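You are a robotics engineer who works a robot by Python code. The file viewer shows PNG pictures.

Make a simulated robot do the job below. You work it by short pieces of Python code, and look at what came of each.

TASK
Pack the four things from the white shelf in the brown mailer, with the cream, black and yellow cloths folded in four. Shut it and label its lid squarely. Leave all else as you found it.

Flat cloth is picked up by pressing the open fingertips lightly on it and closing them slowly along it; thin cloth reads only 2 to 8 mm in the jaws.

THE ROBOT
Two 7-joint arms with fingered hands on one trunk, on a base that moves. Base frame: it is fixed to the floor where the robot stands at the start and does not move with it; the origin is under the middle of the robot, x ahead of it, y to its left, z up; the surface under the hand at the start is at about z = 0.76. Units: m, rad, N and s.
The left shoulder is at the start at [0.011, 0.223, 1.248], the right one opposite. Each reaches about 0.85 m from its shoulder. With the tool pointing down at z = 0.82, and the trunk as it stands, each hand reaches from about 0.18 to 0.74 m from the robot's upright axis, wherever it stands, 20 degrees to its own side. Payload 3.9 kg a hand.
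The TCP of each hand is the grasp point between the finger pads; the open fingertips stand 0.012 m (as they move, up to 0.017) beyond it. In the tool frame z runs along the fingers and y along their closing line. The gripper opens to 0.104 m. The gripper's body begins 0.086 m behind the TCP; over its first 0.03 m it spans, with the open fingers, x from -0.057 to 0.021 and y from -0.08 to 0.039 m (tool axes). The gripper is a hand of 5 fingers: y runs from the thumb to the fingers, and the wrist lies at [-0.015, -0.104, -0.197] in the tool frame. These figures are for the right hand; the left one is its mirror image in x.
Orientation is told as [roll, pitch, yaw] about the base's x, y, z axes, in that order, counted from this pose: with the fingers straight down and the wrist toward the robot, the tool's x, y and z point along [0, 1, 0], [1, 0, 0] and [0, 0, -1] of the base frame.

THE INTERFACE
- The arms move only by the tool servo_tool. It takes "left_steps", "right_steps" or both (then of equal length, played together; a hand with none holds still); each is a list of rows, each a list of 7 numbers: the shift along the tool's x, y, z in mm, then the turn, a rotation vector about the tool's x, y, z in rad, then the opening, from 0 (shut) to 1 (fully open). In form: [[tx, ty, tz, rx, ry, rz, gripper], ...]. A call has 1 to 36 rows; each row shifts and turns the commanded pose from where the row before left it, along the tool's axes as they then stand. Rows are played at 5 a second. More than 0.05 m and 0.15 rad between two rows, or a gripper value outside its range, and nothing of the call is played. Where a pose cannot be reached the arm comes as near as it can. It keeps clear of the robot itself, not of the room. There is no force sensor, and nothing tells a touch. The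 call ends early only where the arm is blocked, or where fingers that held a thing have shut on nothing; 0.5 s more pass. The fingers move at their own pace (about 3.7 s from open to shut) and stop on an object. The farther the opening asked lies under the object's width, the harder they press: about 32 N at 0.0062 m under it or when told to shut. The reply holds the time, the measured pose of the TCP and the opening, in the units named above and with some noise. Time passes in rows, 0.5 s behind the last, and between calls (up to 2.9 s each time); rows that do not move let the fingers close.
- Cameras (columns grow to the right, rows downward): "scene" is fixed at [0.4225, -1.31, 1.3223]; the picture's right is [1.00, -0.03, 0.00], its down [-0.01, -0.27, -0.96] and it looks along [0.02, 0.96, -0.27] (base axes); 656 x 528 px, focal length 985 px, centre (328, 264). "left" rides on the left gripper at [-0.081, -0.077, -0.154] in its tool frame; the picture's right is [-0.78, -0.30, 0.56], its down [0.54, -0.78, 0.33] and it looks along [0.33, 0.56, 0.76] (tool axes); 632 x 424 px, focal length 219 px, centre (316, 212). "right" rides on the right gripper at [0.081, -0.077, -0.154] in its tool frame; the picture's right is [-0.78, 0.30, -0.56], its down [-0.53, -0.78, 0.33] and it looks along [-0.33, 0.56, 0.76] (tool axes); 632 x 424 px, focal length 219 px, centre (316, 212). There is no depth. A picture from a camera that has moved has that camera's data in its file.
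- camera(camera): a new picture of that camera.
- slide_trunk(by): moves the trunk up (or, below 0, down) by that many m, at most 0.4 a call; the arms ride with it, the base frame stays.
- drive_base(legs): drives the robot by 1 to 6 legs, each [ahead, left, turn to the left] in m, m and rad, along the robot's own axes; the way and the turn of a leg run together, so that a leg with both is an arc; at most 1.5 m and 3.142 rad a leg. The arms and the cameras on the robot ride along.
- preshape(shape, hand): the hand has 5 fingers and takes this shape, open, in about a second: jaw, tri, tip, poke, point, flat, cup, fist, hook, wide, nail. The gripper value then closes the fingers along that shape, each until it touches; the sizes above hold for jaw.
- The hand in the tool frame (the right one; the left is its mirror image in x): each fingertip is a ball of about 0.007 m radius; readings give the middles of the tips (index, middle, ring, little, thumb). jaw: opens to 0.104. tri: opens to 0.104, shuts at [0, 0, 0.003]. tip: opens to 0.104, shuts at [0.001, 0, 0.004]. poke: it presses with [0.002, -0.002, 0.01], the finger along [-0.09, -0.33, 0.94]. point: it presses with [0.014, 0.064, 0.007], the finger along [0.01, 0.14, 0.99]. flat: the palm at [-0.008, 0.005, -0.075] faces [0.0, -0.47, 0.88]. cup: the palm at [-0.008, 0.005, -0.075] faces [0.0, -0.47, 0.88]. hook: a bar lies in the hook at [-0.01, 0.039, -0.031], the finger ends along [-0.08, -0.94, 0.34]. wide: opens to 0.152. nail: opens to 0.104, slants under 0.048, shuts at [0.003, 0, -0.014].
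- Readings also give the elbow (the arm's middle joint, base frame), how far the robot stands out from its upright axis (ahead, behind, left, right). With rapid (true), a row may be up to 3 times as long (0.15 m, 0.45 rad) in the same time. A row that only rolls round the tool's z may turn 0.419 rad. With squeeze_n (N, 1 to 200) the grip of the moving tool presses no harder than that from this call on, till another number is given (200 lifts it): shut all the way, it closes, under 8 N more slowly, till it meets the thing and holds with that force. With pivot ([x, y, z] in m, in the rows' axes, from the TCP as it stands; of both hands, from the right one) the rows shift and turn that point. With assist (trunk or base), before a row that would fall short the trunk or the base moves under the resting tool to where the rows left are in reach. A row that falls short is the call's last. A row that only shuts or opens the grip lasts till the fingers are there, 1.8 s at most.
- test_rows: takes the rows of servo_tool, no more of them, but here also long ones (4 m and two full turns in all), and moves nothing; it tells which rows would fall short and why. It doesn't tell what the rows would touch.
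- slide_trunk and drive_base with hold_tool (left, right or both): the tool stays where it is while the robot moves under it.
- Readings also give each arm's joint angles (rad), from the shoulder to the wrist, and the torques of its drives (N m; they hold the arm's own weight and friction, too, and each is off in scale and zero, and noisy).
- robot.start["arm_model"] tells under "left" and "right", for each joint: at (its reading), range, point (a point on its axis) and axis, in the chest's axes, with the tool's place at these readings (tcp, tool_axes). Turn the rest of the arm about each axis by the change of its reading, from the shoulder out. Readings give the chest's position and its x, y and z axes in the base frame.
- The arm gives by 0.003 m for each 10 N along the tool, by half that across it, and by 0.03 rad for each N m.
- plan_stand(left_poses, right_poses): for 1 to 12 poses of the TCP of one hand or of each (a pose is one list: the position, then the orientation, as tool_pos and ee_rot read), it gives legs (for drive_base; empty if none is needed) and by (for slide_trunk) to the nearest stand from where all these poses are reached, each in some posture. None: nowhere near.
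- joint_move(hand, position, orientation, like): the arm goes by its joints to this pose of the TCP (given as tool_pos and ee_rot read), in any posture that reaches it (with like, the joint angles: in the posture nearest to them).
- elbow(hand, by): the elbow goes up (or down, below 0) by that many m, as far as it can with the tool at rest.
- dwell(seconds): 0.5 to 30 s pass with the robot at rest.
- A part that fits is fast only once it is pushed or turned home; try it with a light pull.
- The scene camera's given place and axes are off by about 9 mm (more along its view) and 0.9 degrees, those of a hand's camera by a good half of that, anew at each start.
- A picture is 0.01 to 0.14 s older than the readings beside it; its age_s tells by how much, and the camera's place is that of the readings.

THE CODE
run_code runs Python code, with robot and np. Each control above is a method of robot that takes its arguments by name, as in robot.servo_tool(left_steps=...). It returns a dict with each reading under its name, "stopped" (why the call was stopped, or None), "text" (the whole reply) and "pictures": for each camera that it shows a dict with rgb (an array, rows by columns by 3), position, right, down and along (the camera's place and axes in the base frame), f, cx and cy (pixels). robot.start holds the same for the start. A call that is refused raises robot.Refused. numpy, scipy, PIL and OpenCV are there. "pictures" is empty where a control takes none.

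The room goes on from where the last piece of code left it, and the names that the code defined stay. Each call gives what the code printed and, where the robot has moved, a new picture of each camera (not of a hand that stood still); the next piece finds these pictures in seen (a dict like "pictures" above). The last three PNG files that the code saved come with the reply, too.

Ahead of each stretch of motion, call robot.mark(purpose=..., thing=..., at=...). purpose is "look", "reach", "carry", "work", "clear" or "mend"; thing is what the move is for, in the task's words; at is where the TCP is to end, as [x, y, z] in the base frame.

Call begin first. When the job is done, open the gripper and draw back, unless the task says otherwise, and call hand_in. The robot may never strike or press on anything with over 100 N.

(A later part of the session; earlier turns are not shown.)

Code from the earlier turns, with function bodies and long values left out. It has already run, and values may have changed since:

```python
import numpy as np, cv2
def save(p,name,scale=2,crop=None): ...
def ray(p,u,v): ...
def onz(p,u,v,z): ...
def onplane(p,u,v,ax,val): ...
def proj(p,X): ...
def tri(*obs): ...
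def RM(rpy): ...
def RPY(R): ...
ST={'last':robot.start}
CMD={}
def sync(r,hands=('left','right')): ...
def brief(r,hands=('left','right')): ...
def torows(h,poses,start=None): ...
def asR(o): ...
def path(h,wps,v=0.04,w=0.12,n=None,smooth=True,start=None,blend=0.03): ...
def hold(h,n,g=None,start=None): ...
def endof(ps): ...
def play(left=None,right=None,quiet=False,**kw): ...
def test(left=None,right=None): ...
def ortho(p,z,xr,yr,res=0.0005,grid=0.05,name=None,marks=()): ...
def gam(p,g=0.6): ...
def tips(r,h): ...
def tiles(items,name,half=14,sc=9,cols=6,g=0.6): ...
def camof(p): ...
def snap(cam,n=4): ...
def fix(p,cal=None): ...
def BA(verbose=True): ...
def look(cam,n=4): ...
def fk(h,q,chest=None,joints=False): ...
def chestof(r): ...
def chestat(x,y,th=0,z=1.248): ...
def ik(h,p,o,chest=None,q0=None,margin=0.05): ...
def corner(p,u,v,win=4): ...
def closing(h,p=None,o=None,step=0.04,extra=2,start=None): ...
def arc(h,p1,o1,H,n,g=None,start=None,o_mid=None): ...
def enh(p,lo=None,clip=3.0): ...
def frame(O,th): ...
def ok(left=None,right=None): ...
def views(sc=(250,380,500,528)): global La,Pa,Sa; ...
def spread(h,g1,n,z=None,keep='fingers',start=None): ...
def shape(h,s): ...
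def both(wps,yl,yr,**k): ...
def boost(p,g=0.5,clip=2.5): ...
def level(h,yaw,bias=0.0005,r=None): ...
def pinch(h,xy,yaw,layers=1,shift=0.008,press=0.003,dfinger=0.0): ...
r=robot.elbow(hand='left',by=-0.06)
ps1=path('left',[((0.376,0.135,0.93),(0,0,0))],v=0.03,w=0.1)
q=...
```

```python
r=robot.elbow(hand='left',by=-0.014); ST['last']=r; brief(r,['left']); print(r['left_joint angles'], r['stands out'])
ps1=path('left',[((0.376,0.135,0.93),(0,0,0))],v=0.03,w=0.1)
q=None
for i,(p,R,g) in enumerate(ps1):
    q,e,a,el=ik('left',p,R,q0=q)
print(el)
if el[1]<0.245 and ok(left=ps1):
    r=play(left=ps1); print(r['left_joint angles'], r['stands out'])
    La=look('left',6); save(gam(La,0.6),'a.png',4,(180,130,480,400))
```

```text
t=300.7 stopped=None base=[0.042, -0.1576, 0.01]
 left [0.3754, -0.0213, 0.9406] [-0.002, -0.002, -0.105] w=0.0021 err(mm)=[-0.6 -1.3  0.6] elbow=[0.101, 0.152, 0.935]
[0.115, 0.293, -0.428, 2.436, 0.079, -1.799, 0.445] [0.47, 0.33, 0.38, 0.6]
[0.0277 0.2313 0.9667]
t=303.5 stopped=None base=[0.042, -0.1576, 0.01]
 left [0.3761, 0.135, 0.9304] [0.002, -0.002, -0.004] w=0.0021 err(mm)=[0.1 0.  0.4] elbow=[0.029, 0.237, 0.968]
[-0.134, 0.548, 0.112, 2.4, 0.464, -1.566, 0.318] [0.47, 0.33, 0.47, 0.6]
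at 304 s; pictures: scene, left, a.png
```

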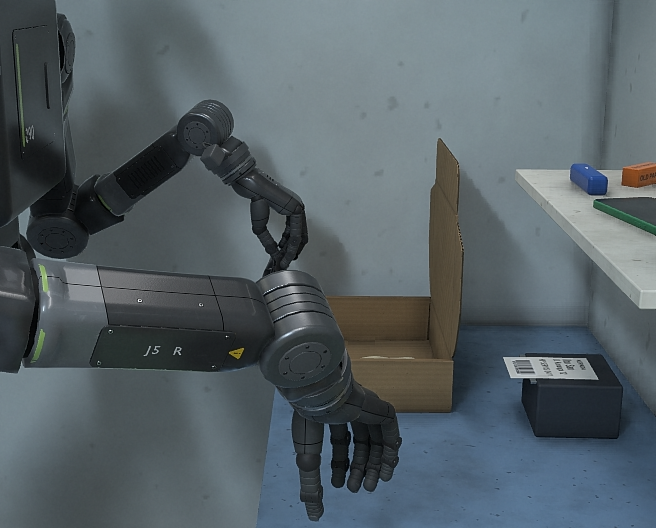

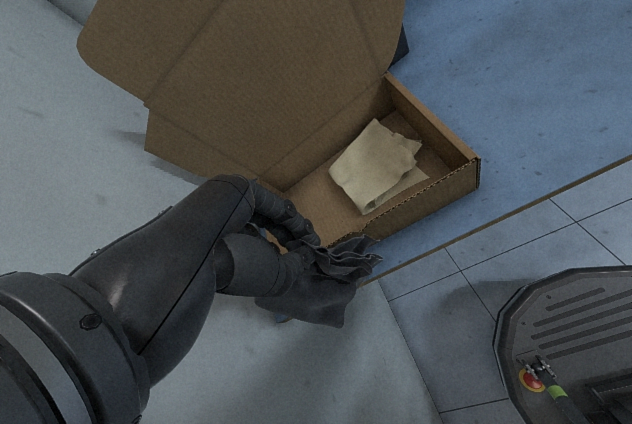

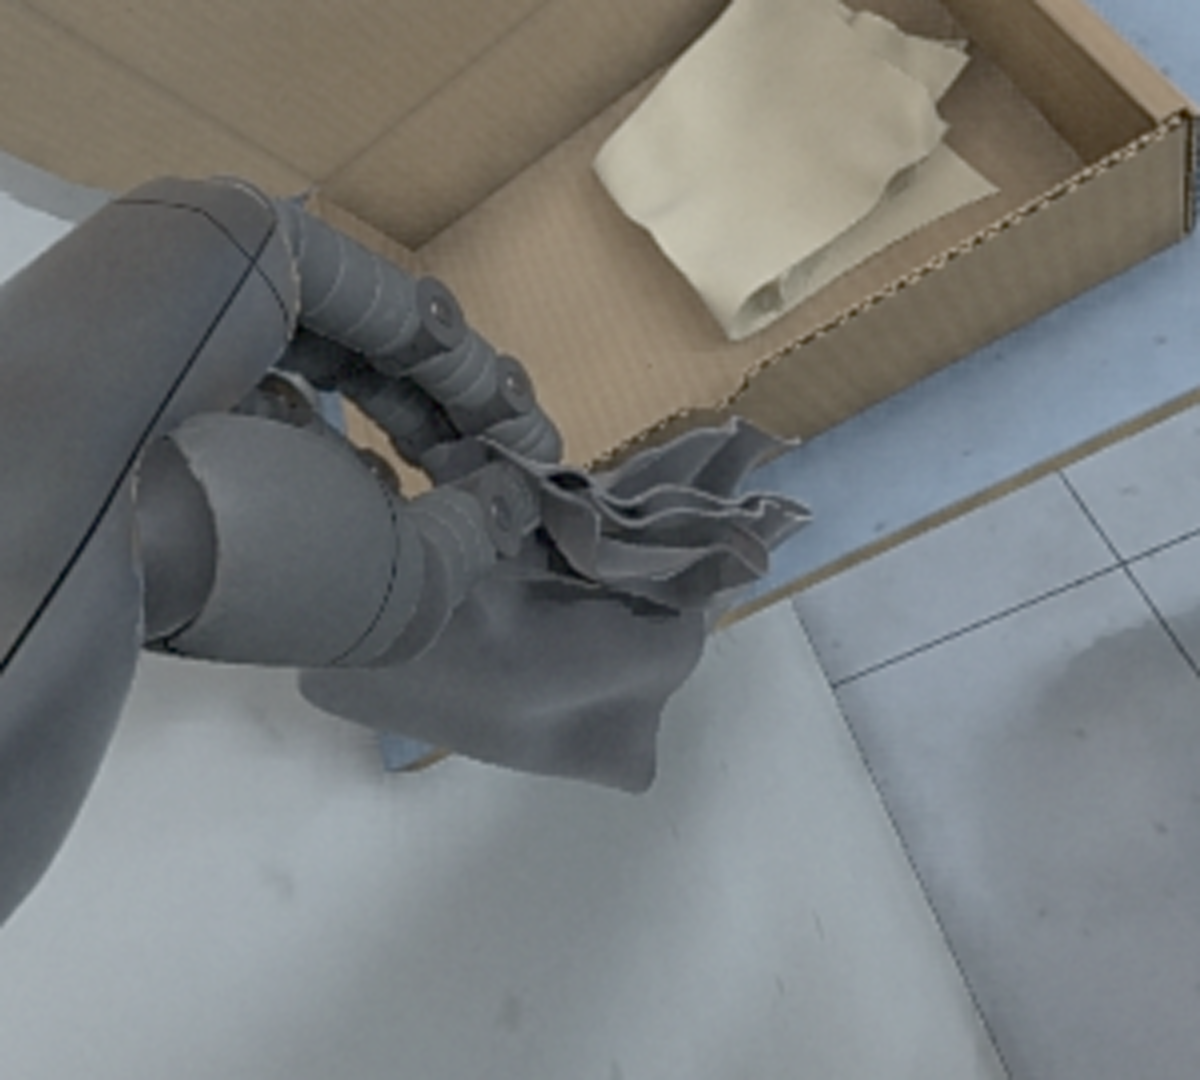

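```python
robot.mark(purpose='carry',thing='black cloth into the mailer',at=[0.558,0.14,0.788])
ps1=path('left',[((0.43,0.14,0.916),(0,0,0)),((0.49,0.14,0.868),(0,0.05,0)),((0.535,0.14,0.822),(0,0.12,0)),((0.558,0.14,0.788),(0,0.2,0))],v=0.014,w=0.1,blend=0.02)
q=None
for i,(p,R,g) in enumerate(ps1):
    q,e,a,el=ik('left',p,R,q0=q)
    if i%4==0: print(el.round(3),end=' ')
if ok(left=ps1):
    r=play(left=ps1); print(r['left_joint angles'], r['stands out'])
    La=look('left',6); save(gam(La,0.6),'a.png',3,(180,100,560,424))
```

```text
[0.033 0.236 0.968] [0.072 0.23  0.965] [0.105 0.218 0.963] [0.14  0.203 0.964] [0.179 0.186 0.972] t=308.5 stopped=None base=[0.042, -0.1576, 0.01]
 left [0.5587, 0.1404, 0.7876] [-0.002, 0.202, 0.004] w=0.0021 err(mm)=[ 0.7  0.4 -0.4] elbow=[0.194, 0.182, 0.977]
[0.436, 0.374, -0.22, 1.351, 0.382, -1.274, 0.12] [0.58, 0.33, 0.4, 0.6]
at 309 s; pictures: scene, left, a.png
```

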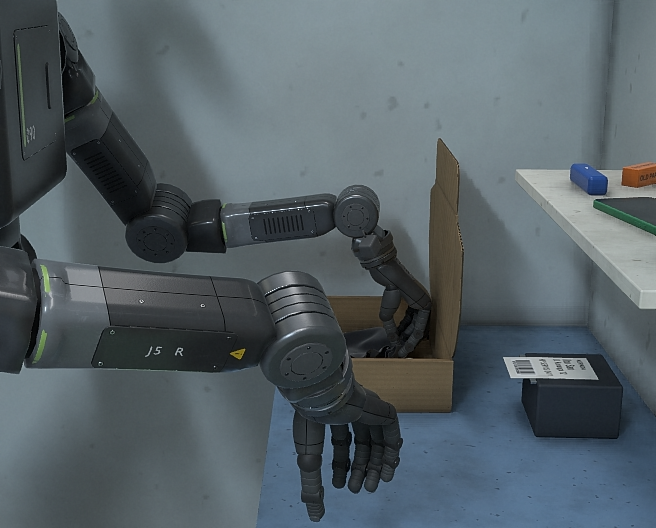

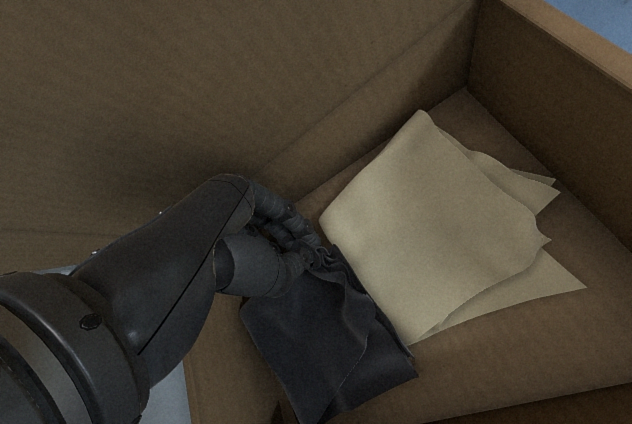

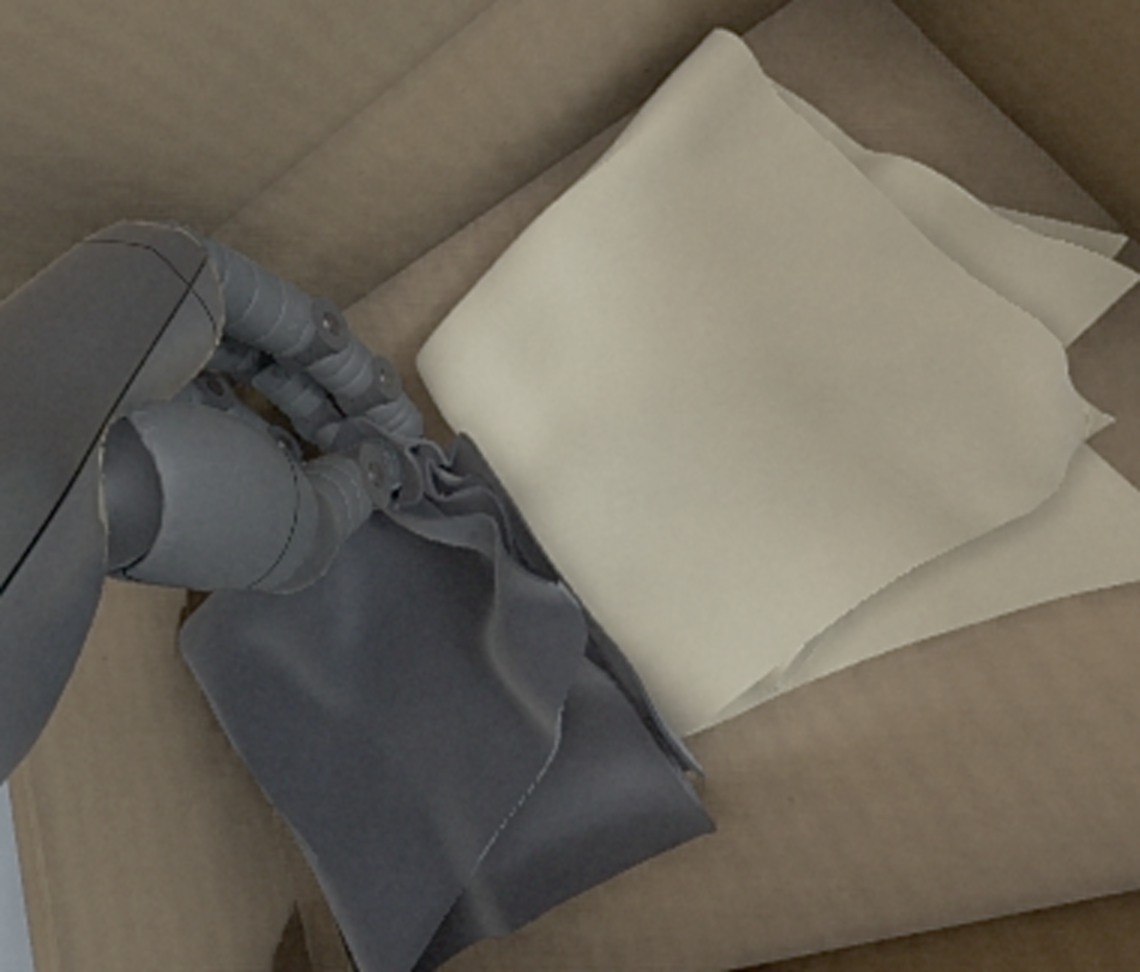

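```python
Lb=La
robot.mark(purpose='clear',thing='black cloth',at=[0.52,0.14,0.885])
c=CMD['left']
ps=[(c['p']+np.array([0.001*i,0,-0.0005*i]),c['R'],0.055*i) for i in range(1,7)]
ps+=hold('left',1,start=endof(ps))
ps+=path('left',[((0.562,0.14,0.815),(0,0.15,0),0.42),((0.53,0.14,0.885),(0,0,0),0.45)],v=0.018,start=endof(ps),blend=0.01)
r=play(left=ps); print(r['stands out'])
La=look('left',8); Sa=look('scene'); save(gam(La,0.55),'a.png',5,(260,170,500,380)); save(gam(Sa,0.6),'b.png',6,(320,270,470,380))
```

```text
t=312.0 stopped=None base=[0.042, -0.1576, 0.01]
 left [0.5297, 0.1402, 0.8842] [0.002, 0.002, 0.005] w=0.0460 err(mm)=[-0.3  0.2 -0.8] elbow=[0.149, 0.209, 0.97]
[0.56, 0.33, 0.44, 0.6]
at 312 s; pictures: scene, left, a.png, b.png
```

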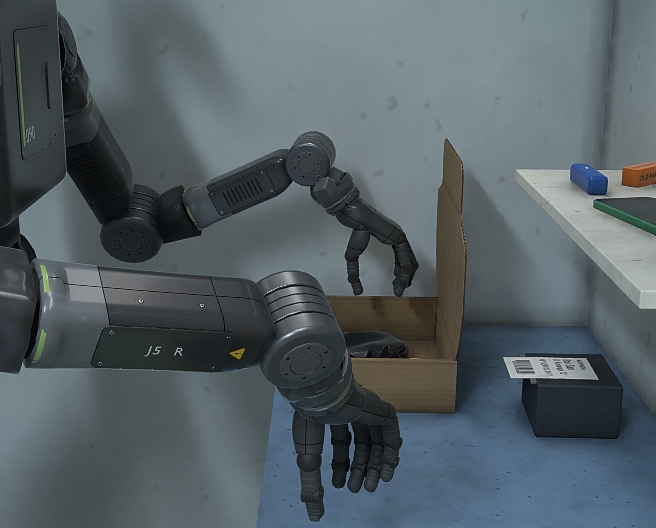

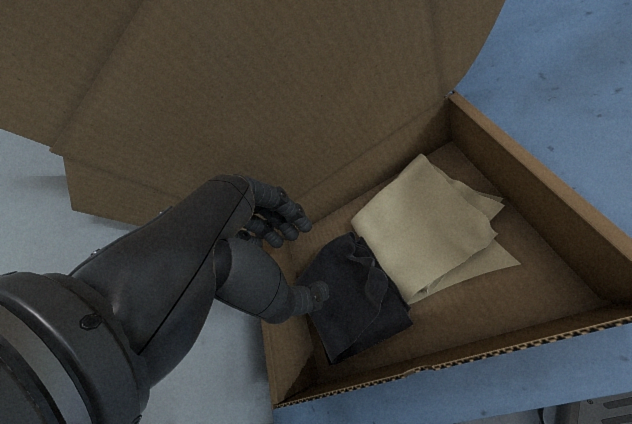

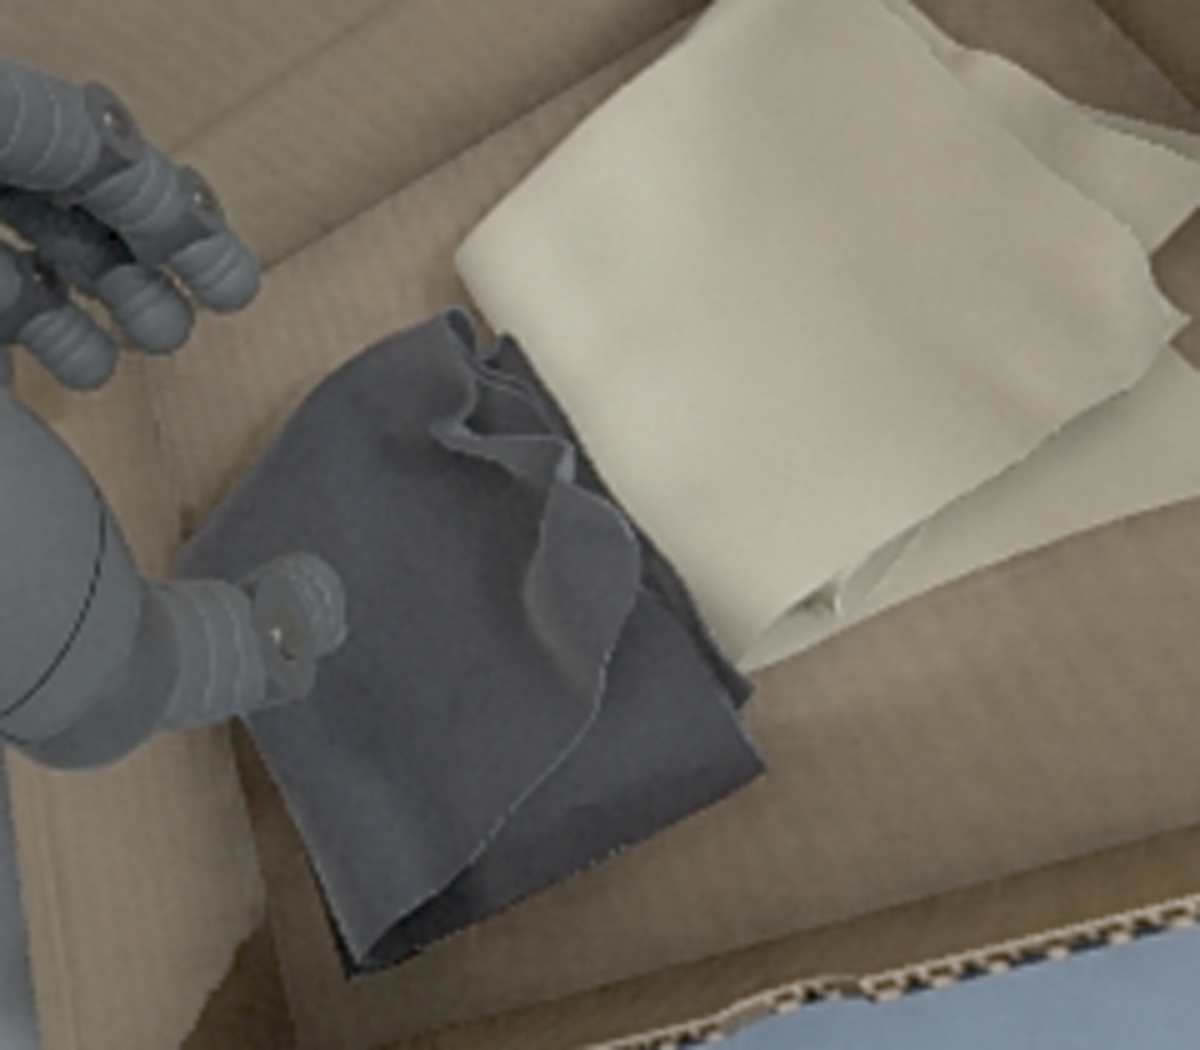

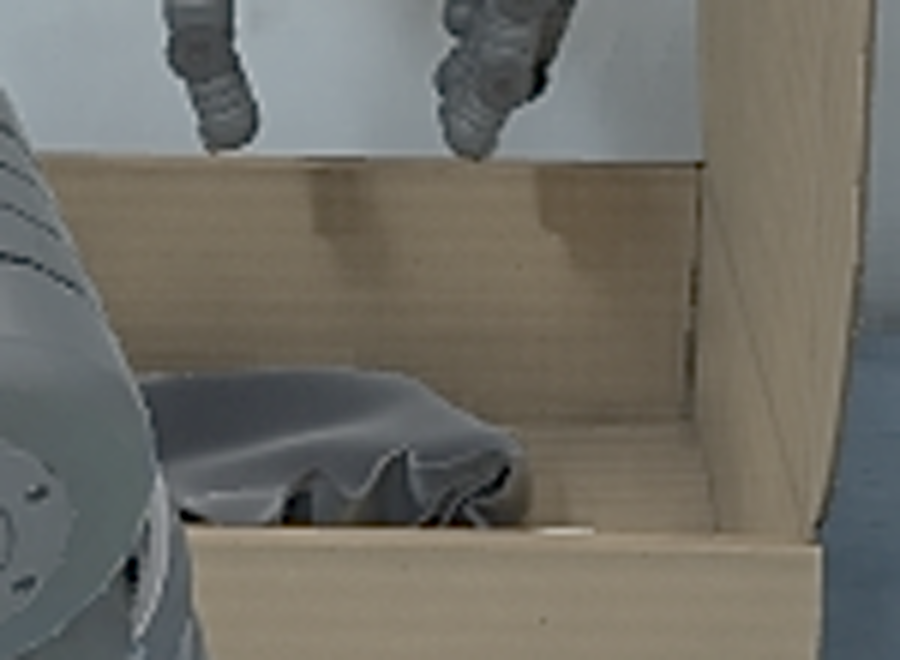

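```python
La=look('left',12)
q=dict(La); q['rgb']=gam(La,0.5) if not isinstance(gam(La,0.5),dict) else gam(La,0.5)['rgb']
ortho(q,0.772,(0.39,0.66),(-0.07,0.28),res=0.0003,name='a.png')
save(gam(La,0.45),'b.png',12,(325,222,425,345))
for u,v in [(765,768),(750,690),(640,550),(560,480),(450,315),(360,970),(185,560)]: print((u,v),onz(La,260+u/5,170+v/5,0.768).round(3),onz(La,260+u/5,170+v/5,0.782).round(3))
```

```text
(765, 768) [0.456 0.11  0.768] [0.455 0.107 0.782]
(750, 690) [0.47  0.105 0.768] [0.469 0.103 0.782]
(640, 550) [0.505 0.113 0.768] [0.502 0.11  0.782]
(560, 480) [0.528 0.123 0.768] [0.524 0.119 0.782]
(450, 315) [0.582 0.131 0.768] [0.575 0.127 0.782]
(360, 970) [0.447 0.219 0.768] [0.448 0.21  0.782]
(185, 560) [0.558 0.238 0.768] [0.552 0.228 0.782]
at 312 s; pictures: a.png, b.png
```

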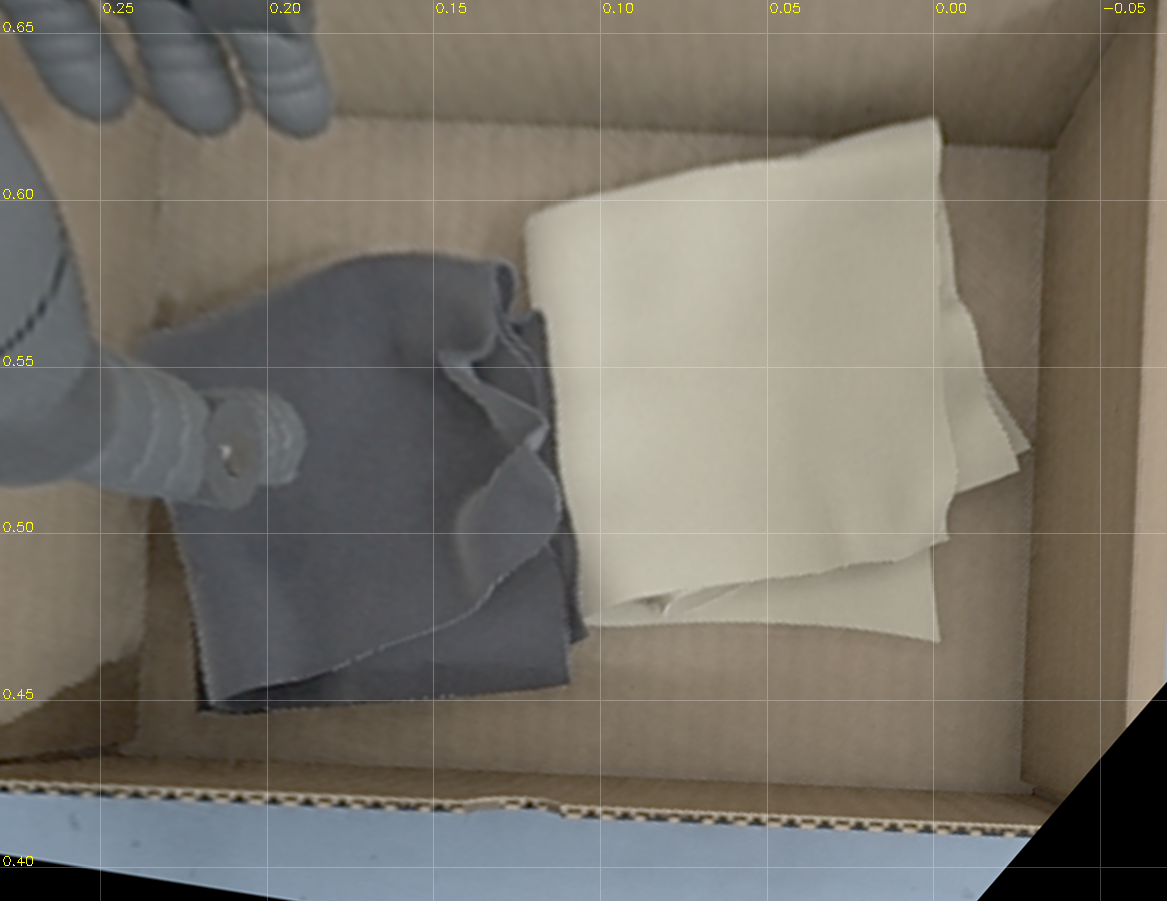

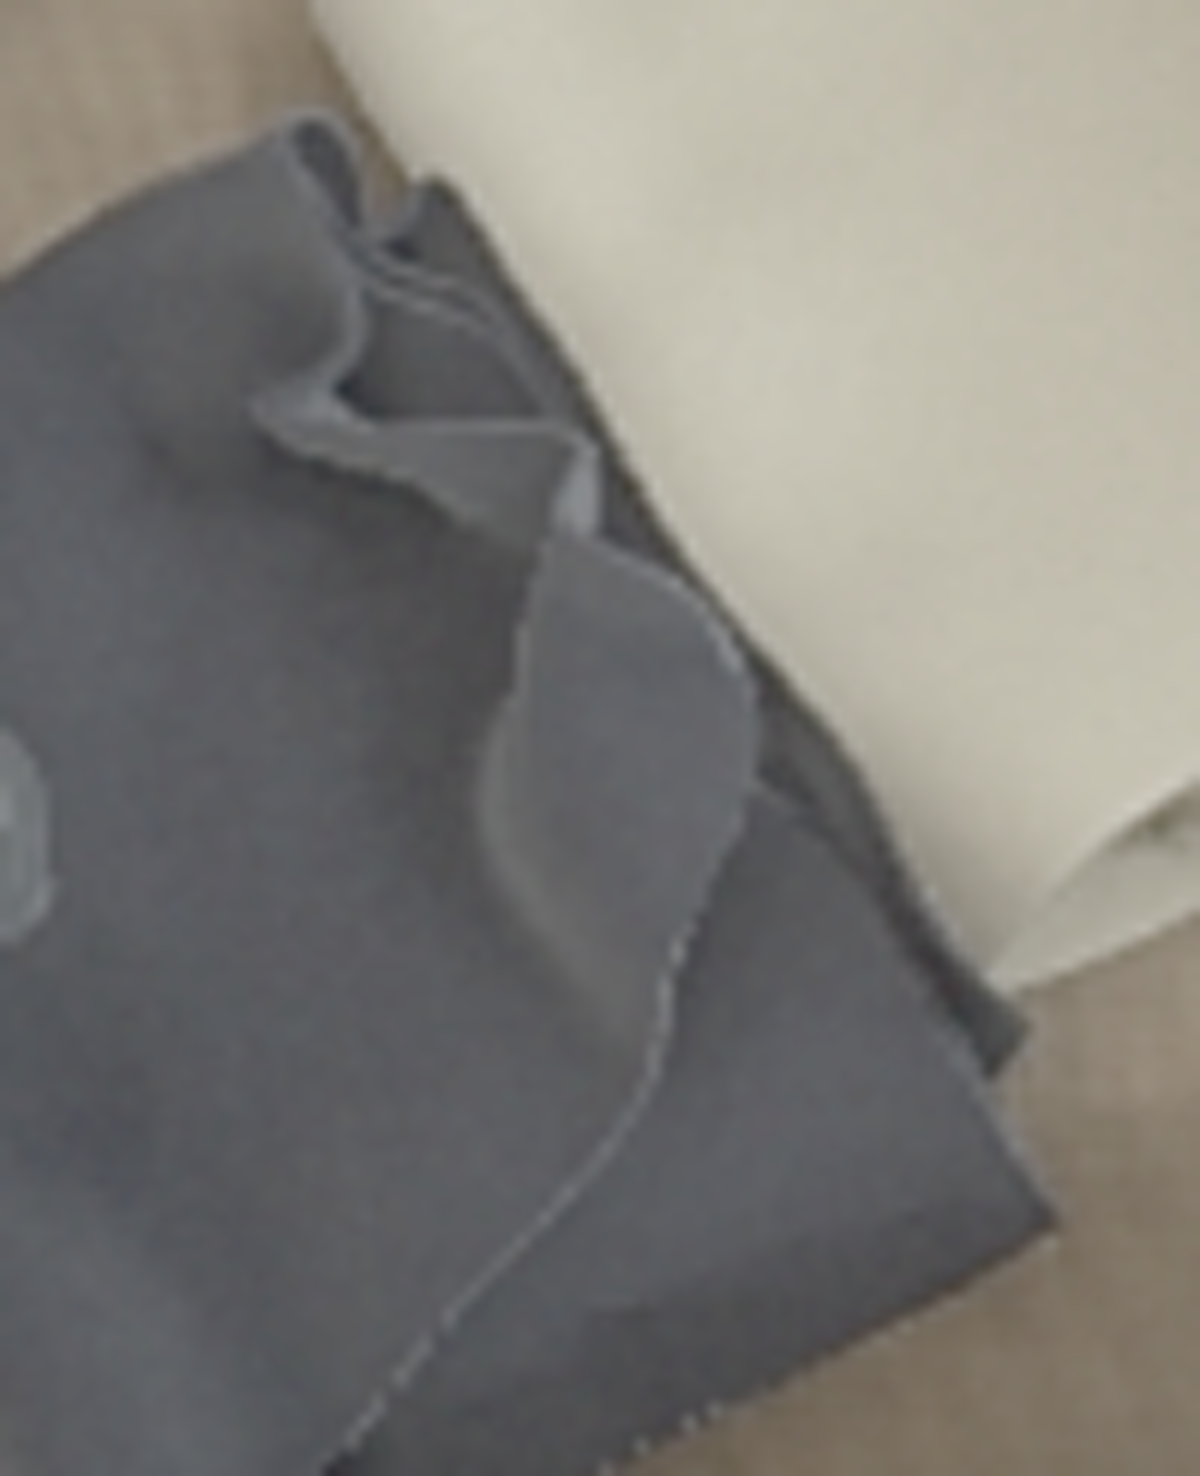

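```python
Sa=look('scene',10)
print(tri((La,347,256),(Sa,387.5,345.3)))
print(tri((La,371,266.4),(Sa,371.7,348.3)))
print(tri((La,350.5,232),(Sa,404,344)))
save(gam(Sa,0.45),'a.png',14,(340,325,420,365))
# box floor corners and rim
for nm,(u,v),z in [('BRfloor',(452,141),0.764),('FRfloor',(608,304),0.764),('BRrim',(453,92),0.838),('FLrim',(274,406),0.838)]:
    print(nm,onz(La,u,v,z).round(4))
print(ST['last']['left_fingertips'])
```

```text
(array([0.5456, 0.1399, 0.7918]), [array([0. , 0.1]), array([ 0., -0.])])
(array([0.5197, 0.117 , 0.7955]), [array([0.2, 0.3]), array([ 0.2, -0.1])])
(array([0.5682, 0.1206, 0.8004]), [array([-0.6, -0.8]), array([-0.7,  0.3])])
BRfloor [ 0.6195 -0.0374  0.764 ]
FRfloor [ 0.4216 -0.0295  0.764 ]
BRrim [ 0.6205 -0.0448  0.838 ]
FLrim [0.4332 0.2512 0.838 ]
[[-0.0056, 0.03, 0.0038], [0.0111, 0.0307, 0.0042], [0.028, 0.0297, 0.0003], [0.0435, 0.0326, -0.0128], [0.0, -0.0308, 0.0029]]
at 312 s; pictures: a.png
```

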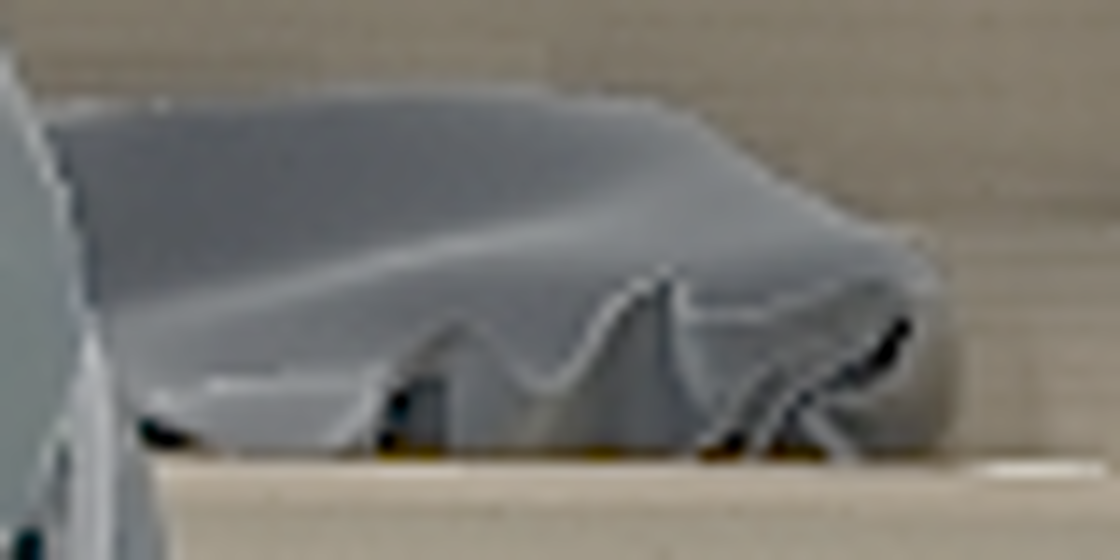

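```python
robot.mark(purpose='work',thing='black cloth: pull the rucked top corner straight',at=[0.468,0.125,0.79])
ps=path('left',[((0.507,0.127,0.825),(0,0,0),0.38),((0.506,0.127,0.7835),(0,0,0),0.38)],v=0.02,blend=0.01)
ps+=closing('left',p=(0.488,0.127,0.7835),o=(0,0.05,0),step=0.05,extra=1,start=endof(ps))
r=play(left=ps)
La=look('left',8); save(gam(La,0.45),'a.png',5,(230,170,470,400))
```

```text
t=315.7 stopped=None base=[0.042, -0.1576, 0.01]
 left [0.4882, 0.1274, 0.7828] [0.003, 0.047, 0.005] w=0.0048 err(mm)=[ 0.2  0.4 -0.7] elbow=[0.097, 0.195, 0.949]
at 316 s; pictures: scene, left, a.png
```

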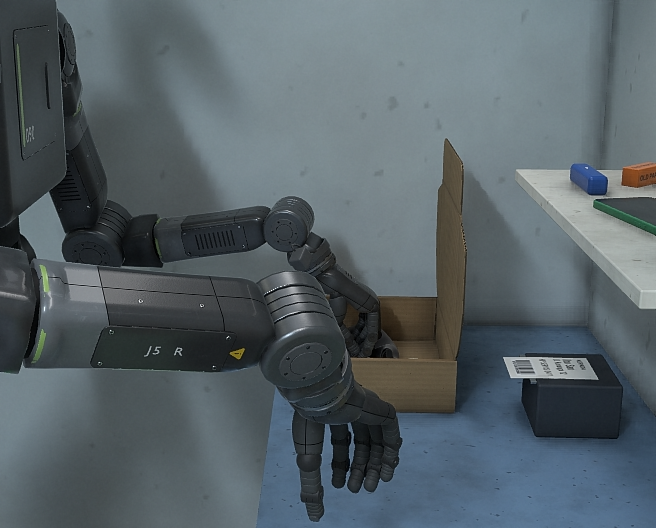

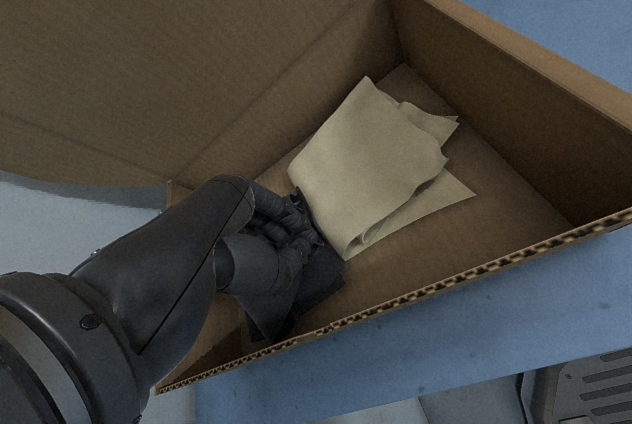

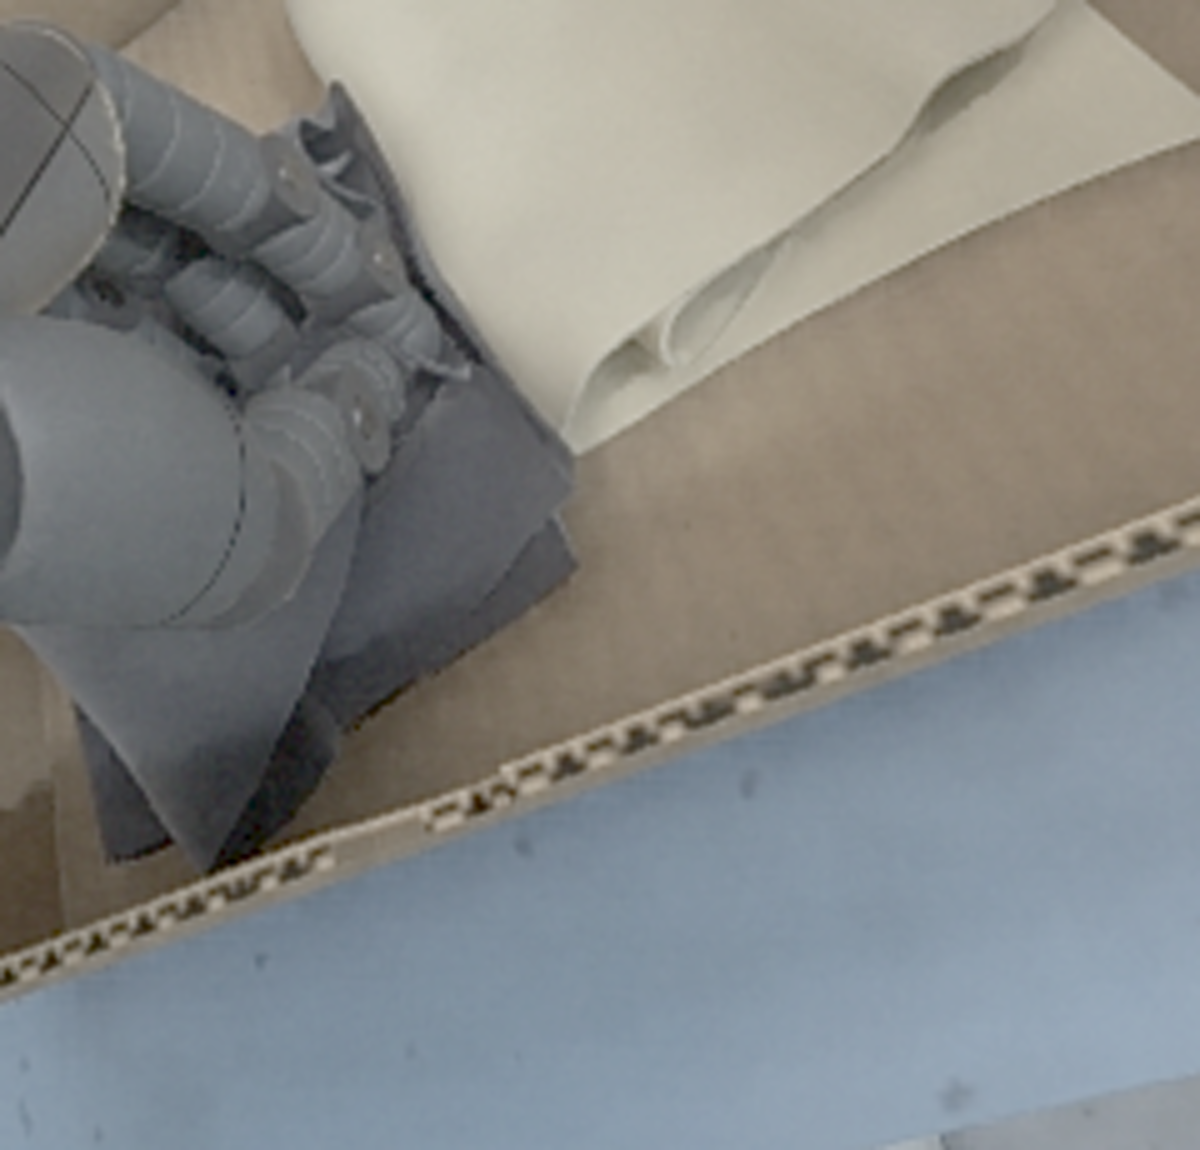

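```python
def gq(p,g=0.5):
    q=dict(p); x=gam(p,g); q['rgb']=x['rgb'] if isinstance(x,dict) else x; return q
ortho(gq(La,0.45),0.772,(0.41,0.64),(-0.05,0.26),res=0.0003,name='a.png')
save(gam(La,0.4),'b.png',14,(280,190,360,300))
for u,v in [(575,565),(572,490),(470,375),(110,860),(210,870)]: print((u,v),onz(La,230+u/5,170+v/5,0.768).round(3),onz(La,230+u/5,170+v/5,0.782).round(3))
```

```text
(575, 565) [0.455 0.11  0.768] [0.452 0.104 0.782]
(572, 490) [0.466 0.105 0.768] [0.462 0.1   0.782]
(470, 375) [0.494 0.115 0.768] [0.488 0.109 0.782]
(110, 860) [0.446 0.225 0.768] [0.444 0.209 0.782]
(210, 870) [0.437 0.2   0.768] [0.435 0.187 0.782]
at 316 s; pictures: a.png, b.png
```

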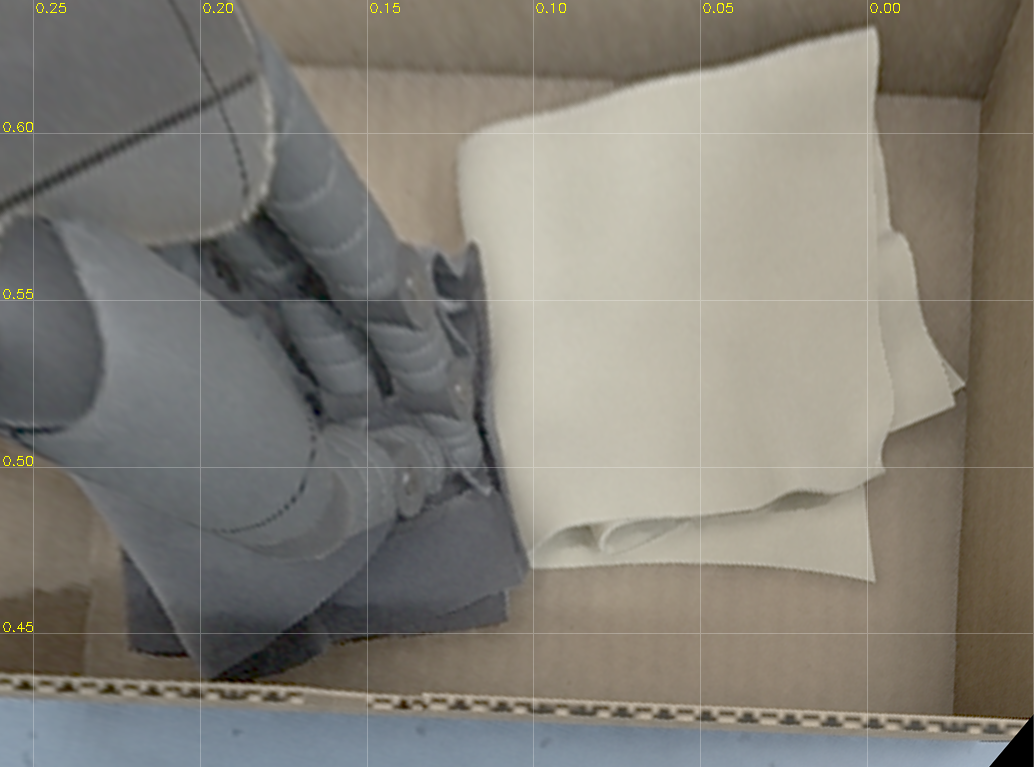

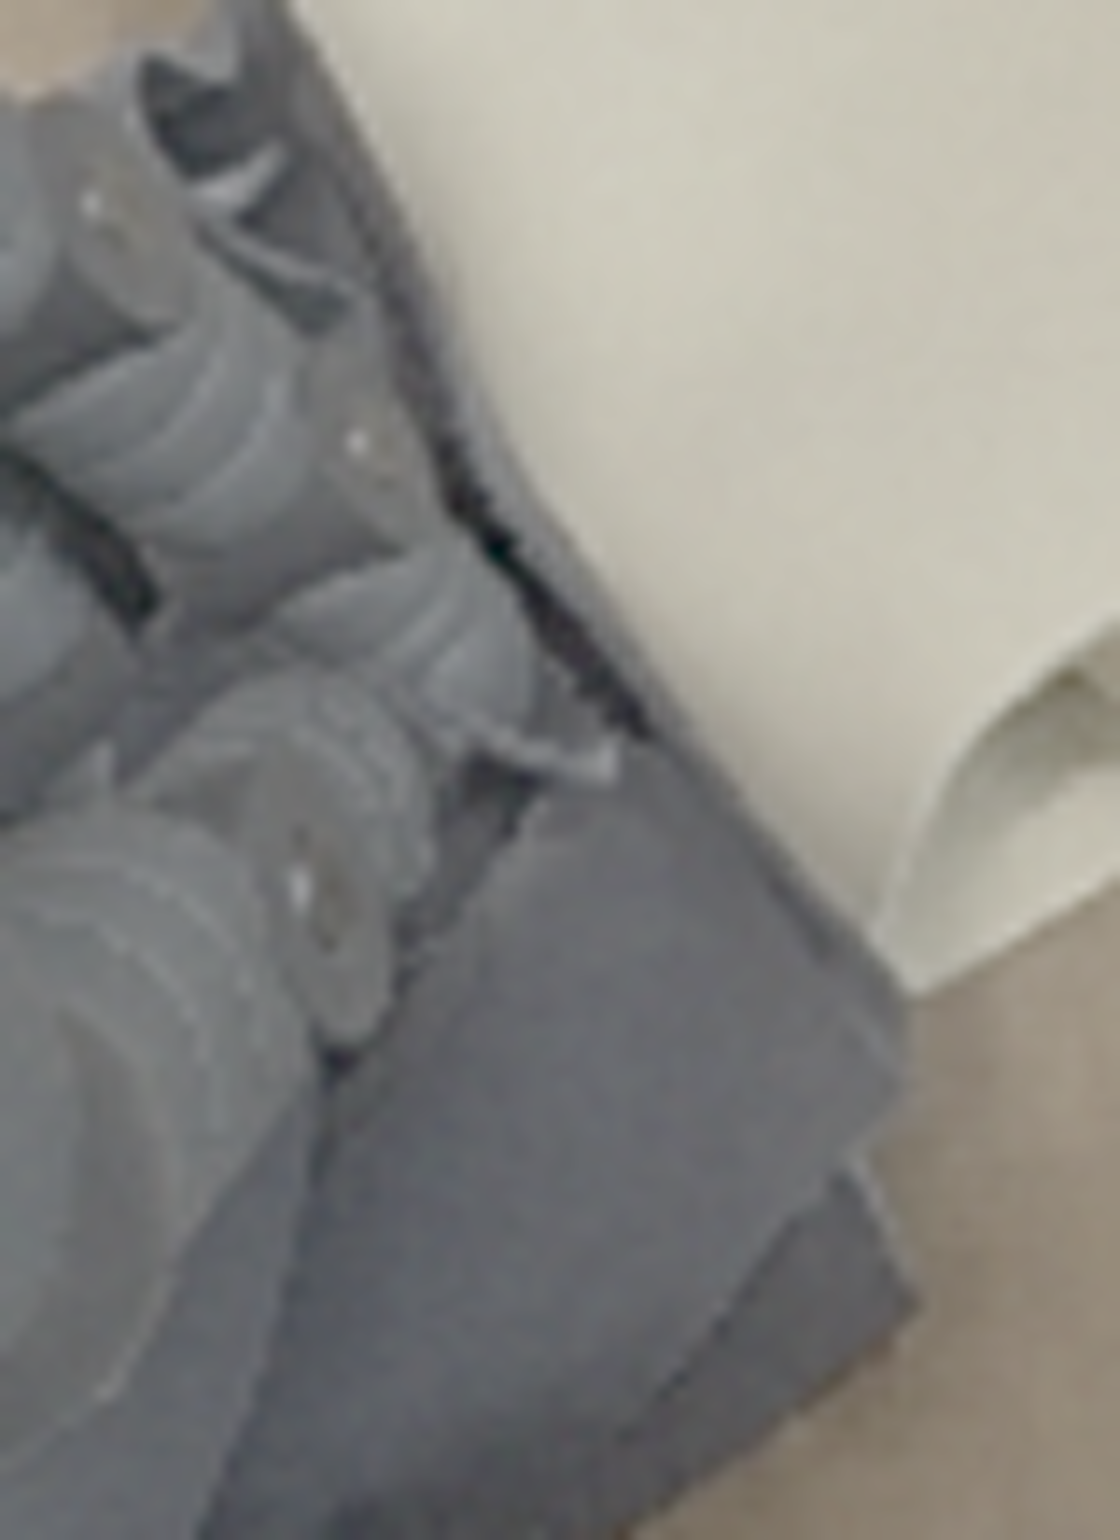

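```python
ps=path('left',[((0.480,0.127,0.791),(0,0.2,0)),((0.468,0.126,0.787),(0,0.36,0))],v=0.008,w=0.08,blend=0)
c=endof(ps)
ps+=[(c['p']+np.array([0.002*i,0,0.0008*i]),c['R'],0.06*i) for i in range(1,5)]
ps+=hold('left',1,start=endof(ps))
r=play(left=ps,quiet=True)
robot.mark(purpose='clear',thing='black cloth',at=[0.50,0.10,0.875])
ps=path('left',[((0.480,0.126,0.825),(0,0.36,0),0.3),((0.50,0.10,0.875),(0,0.3,0),0.4)],v=0.018,blend=0.01)
r=play(left=ps)
La=look('left',8); ortho(gq(La,0.45),0.772,(0.41,0.64),(-0.05,0.26),res=0.0003,name='a.png')
```

```text
t=320.2 stopped=None base=[0.042, -0.1576, 0.01]
 left [0.5005, 0.1001, 0.8742] [0.005, 0.304, 0.004] w=0.0403 err(mm)=[ 0.5  0.1 -0.8] elbow=[0.189, 0.187, 0.976]
at 320 s; pictures: scene, left, a.png
```

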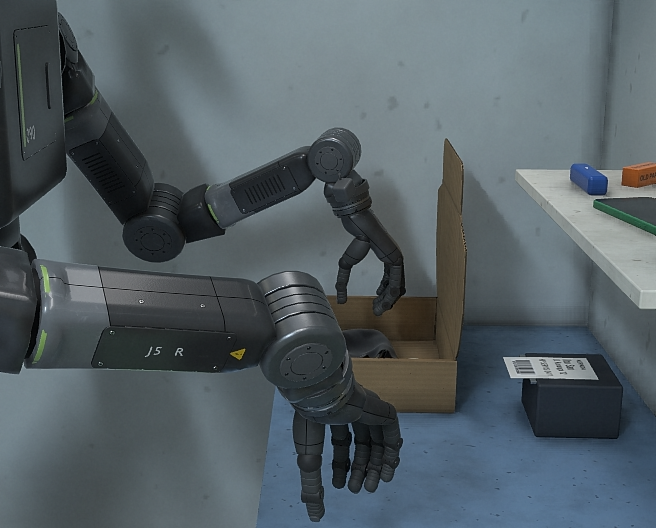

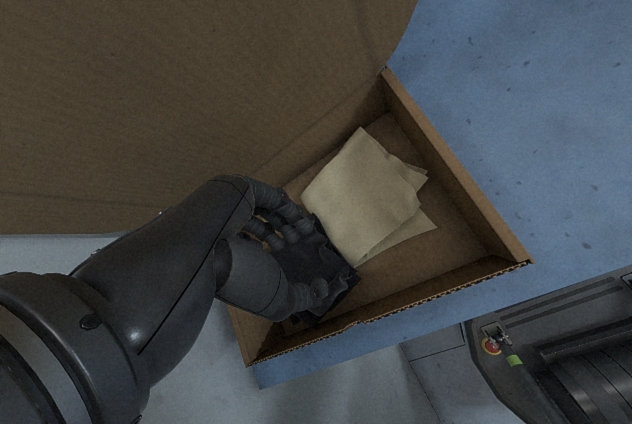

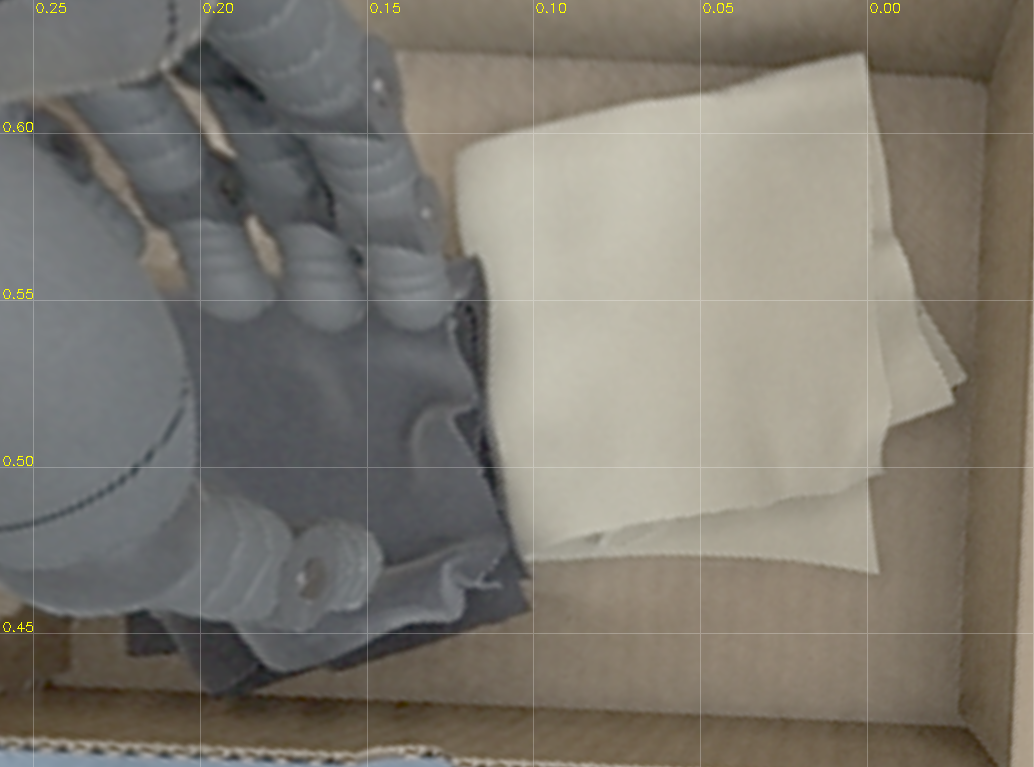

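```python
robot.mark(purpose='reach',thing='cream cloth: the two inner corners that stick out',at=[0.478,0.0,0.83])
r=shape('left','point')
TIP=np.array(r['left_fingertips'][0])
def at(pt,target,rpy): return np.array(target,float)-asR(rpy)@np.array(pt)
o=(-0.12,0.5,0)
ps=path('left',[(at(TIP,(0.533,0.01,0.85),o),o),(at(TIP,(0.529,-0.016,0.80),o),o)],v=0.025,blend=0.015)
print([p[0].round(3) for p in ps][-1])
if ok(left=ps):
    r=play(left=ps); print(tips(r,'left').round(4))
    La=look('left',8); ortho(gq(La,0.55),0.768,(0.43,0.66),(-0.09,0.16),res=0.00025,name='a.png',marks=[(0.529,-0.016)])
```

```text
left point None 0.0 [[-0.0139, 0.0623, -0.0002], [0.0092, -0.0065, -0.0545], [0.0253, -0.0114, -0.0571], [0.0384, -0.0103, -0.0621], [-0.0178, 0.0327, -0.0269]]
[ 0.473 -0.002  0.828]
t=323.7 stopped=None base=[0.042, -0.1576, 0.01]
 left [0.4736, -0.0025, 0.8268] [-0.115, 0.503, 0.0] w=0.0000 err(mm)=[ 0.2 -0.3 -1.4] elbow=[0.201, 0.135, 0.965]
[[ 0.5281 -0.0162  0.7989]
 [ 0.4959  0.0134  0.8799]
 [ 0.4941  0.0294  0.8838]
 [ 0.4949  0.0418  0.8862]
 [ 0.5128 -0.0178  0.8375]]
at 324 s; pictures: scene, left, a.png
```

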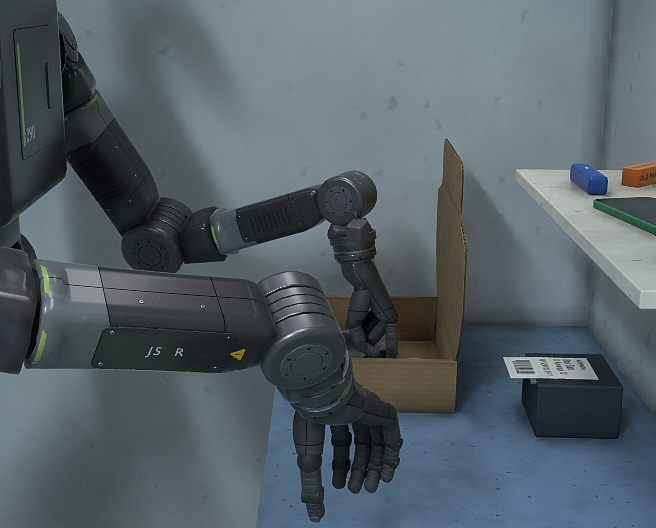

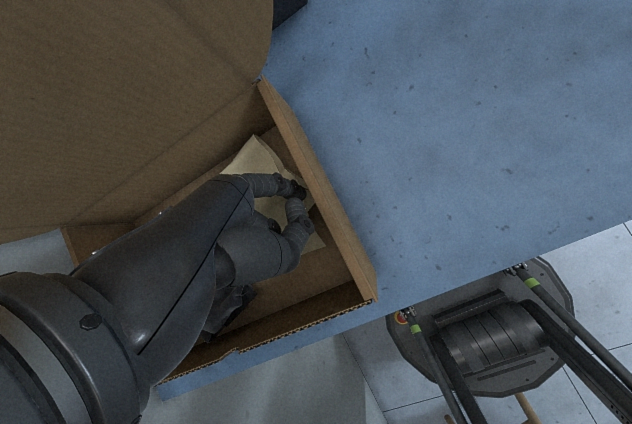

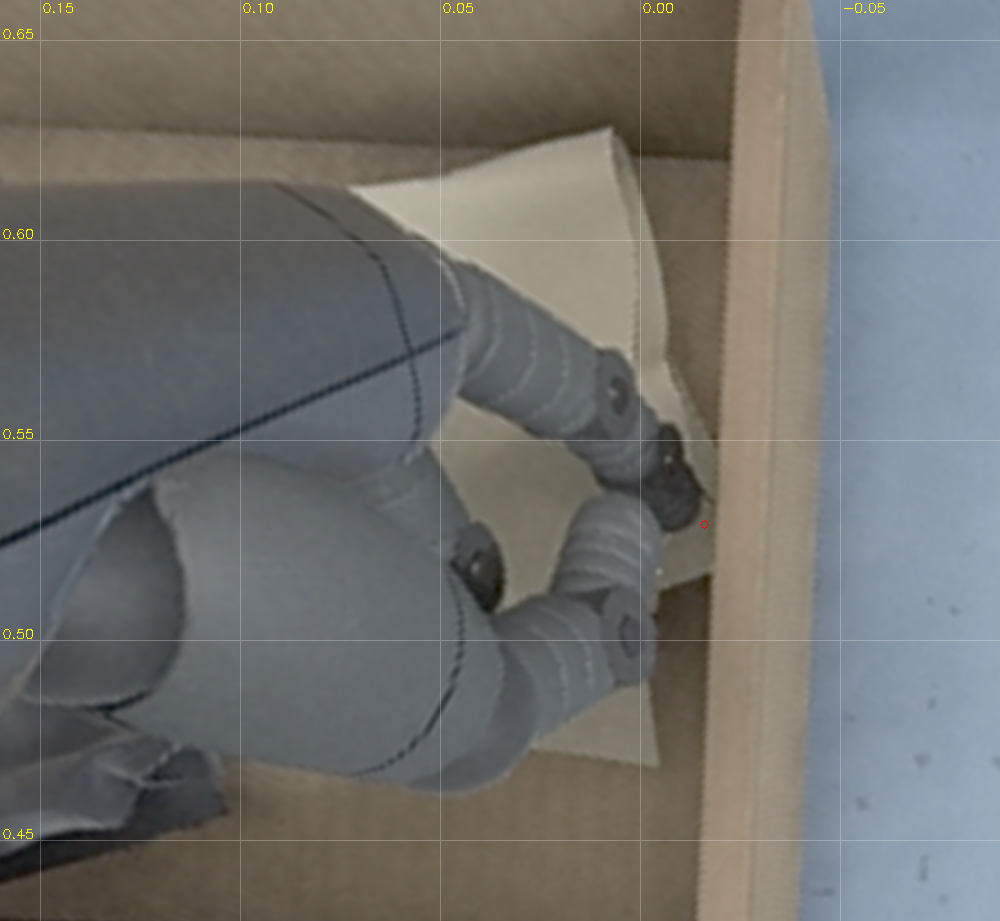

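```python
robot.mark(purpose='work',thing='cream cloth: slide the inner corners in line',at=list(at(TIP,(0.497,-0.015,0.771),o).round(3)))
ps=path('left',[(at(TIP,(0.529,-0.017,0.7712),o),o)],n=4,blend=0)
ps+=path('left',[(at(TIP,(0.496,-0.015,0.7712),o),o)],n=7,blend=0,start=endof(ps))
r=play(left=ps); print(tips(r,'left')[0].round(4))
La=look('left',8); ortho(gq(La,0.55),0.768,(0.43,0.66),(-0.09,0.16),res=0.00025,name='a.png')
```

```text
t=326.3 stopped=None base=[0.042, -0.1576, 0.01]
 left [0.4417, -0.0014, 0.7999] [-0.117, 0.494, 0.0] w=0.0000 err(mm)=[ 1.3 -0.2  0.5] elbow=[0.166, 0.143, 0.951]
[ 0.4976 -0.0151  0.7716]
at 326 s; pictures: scene, left, a.png
```

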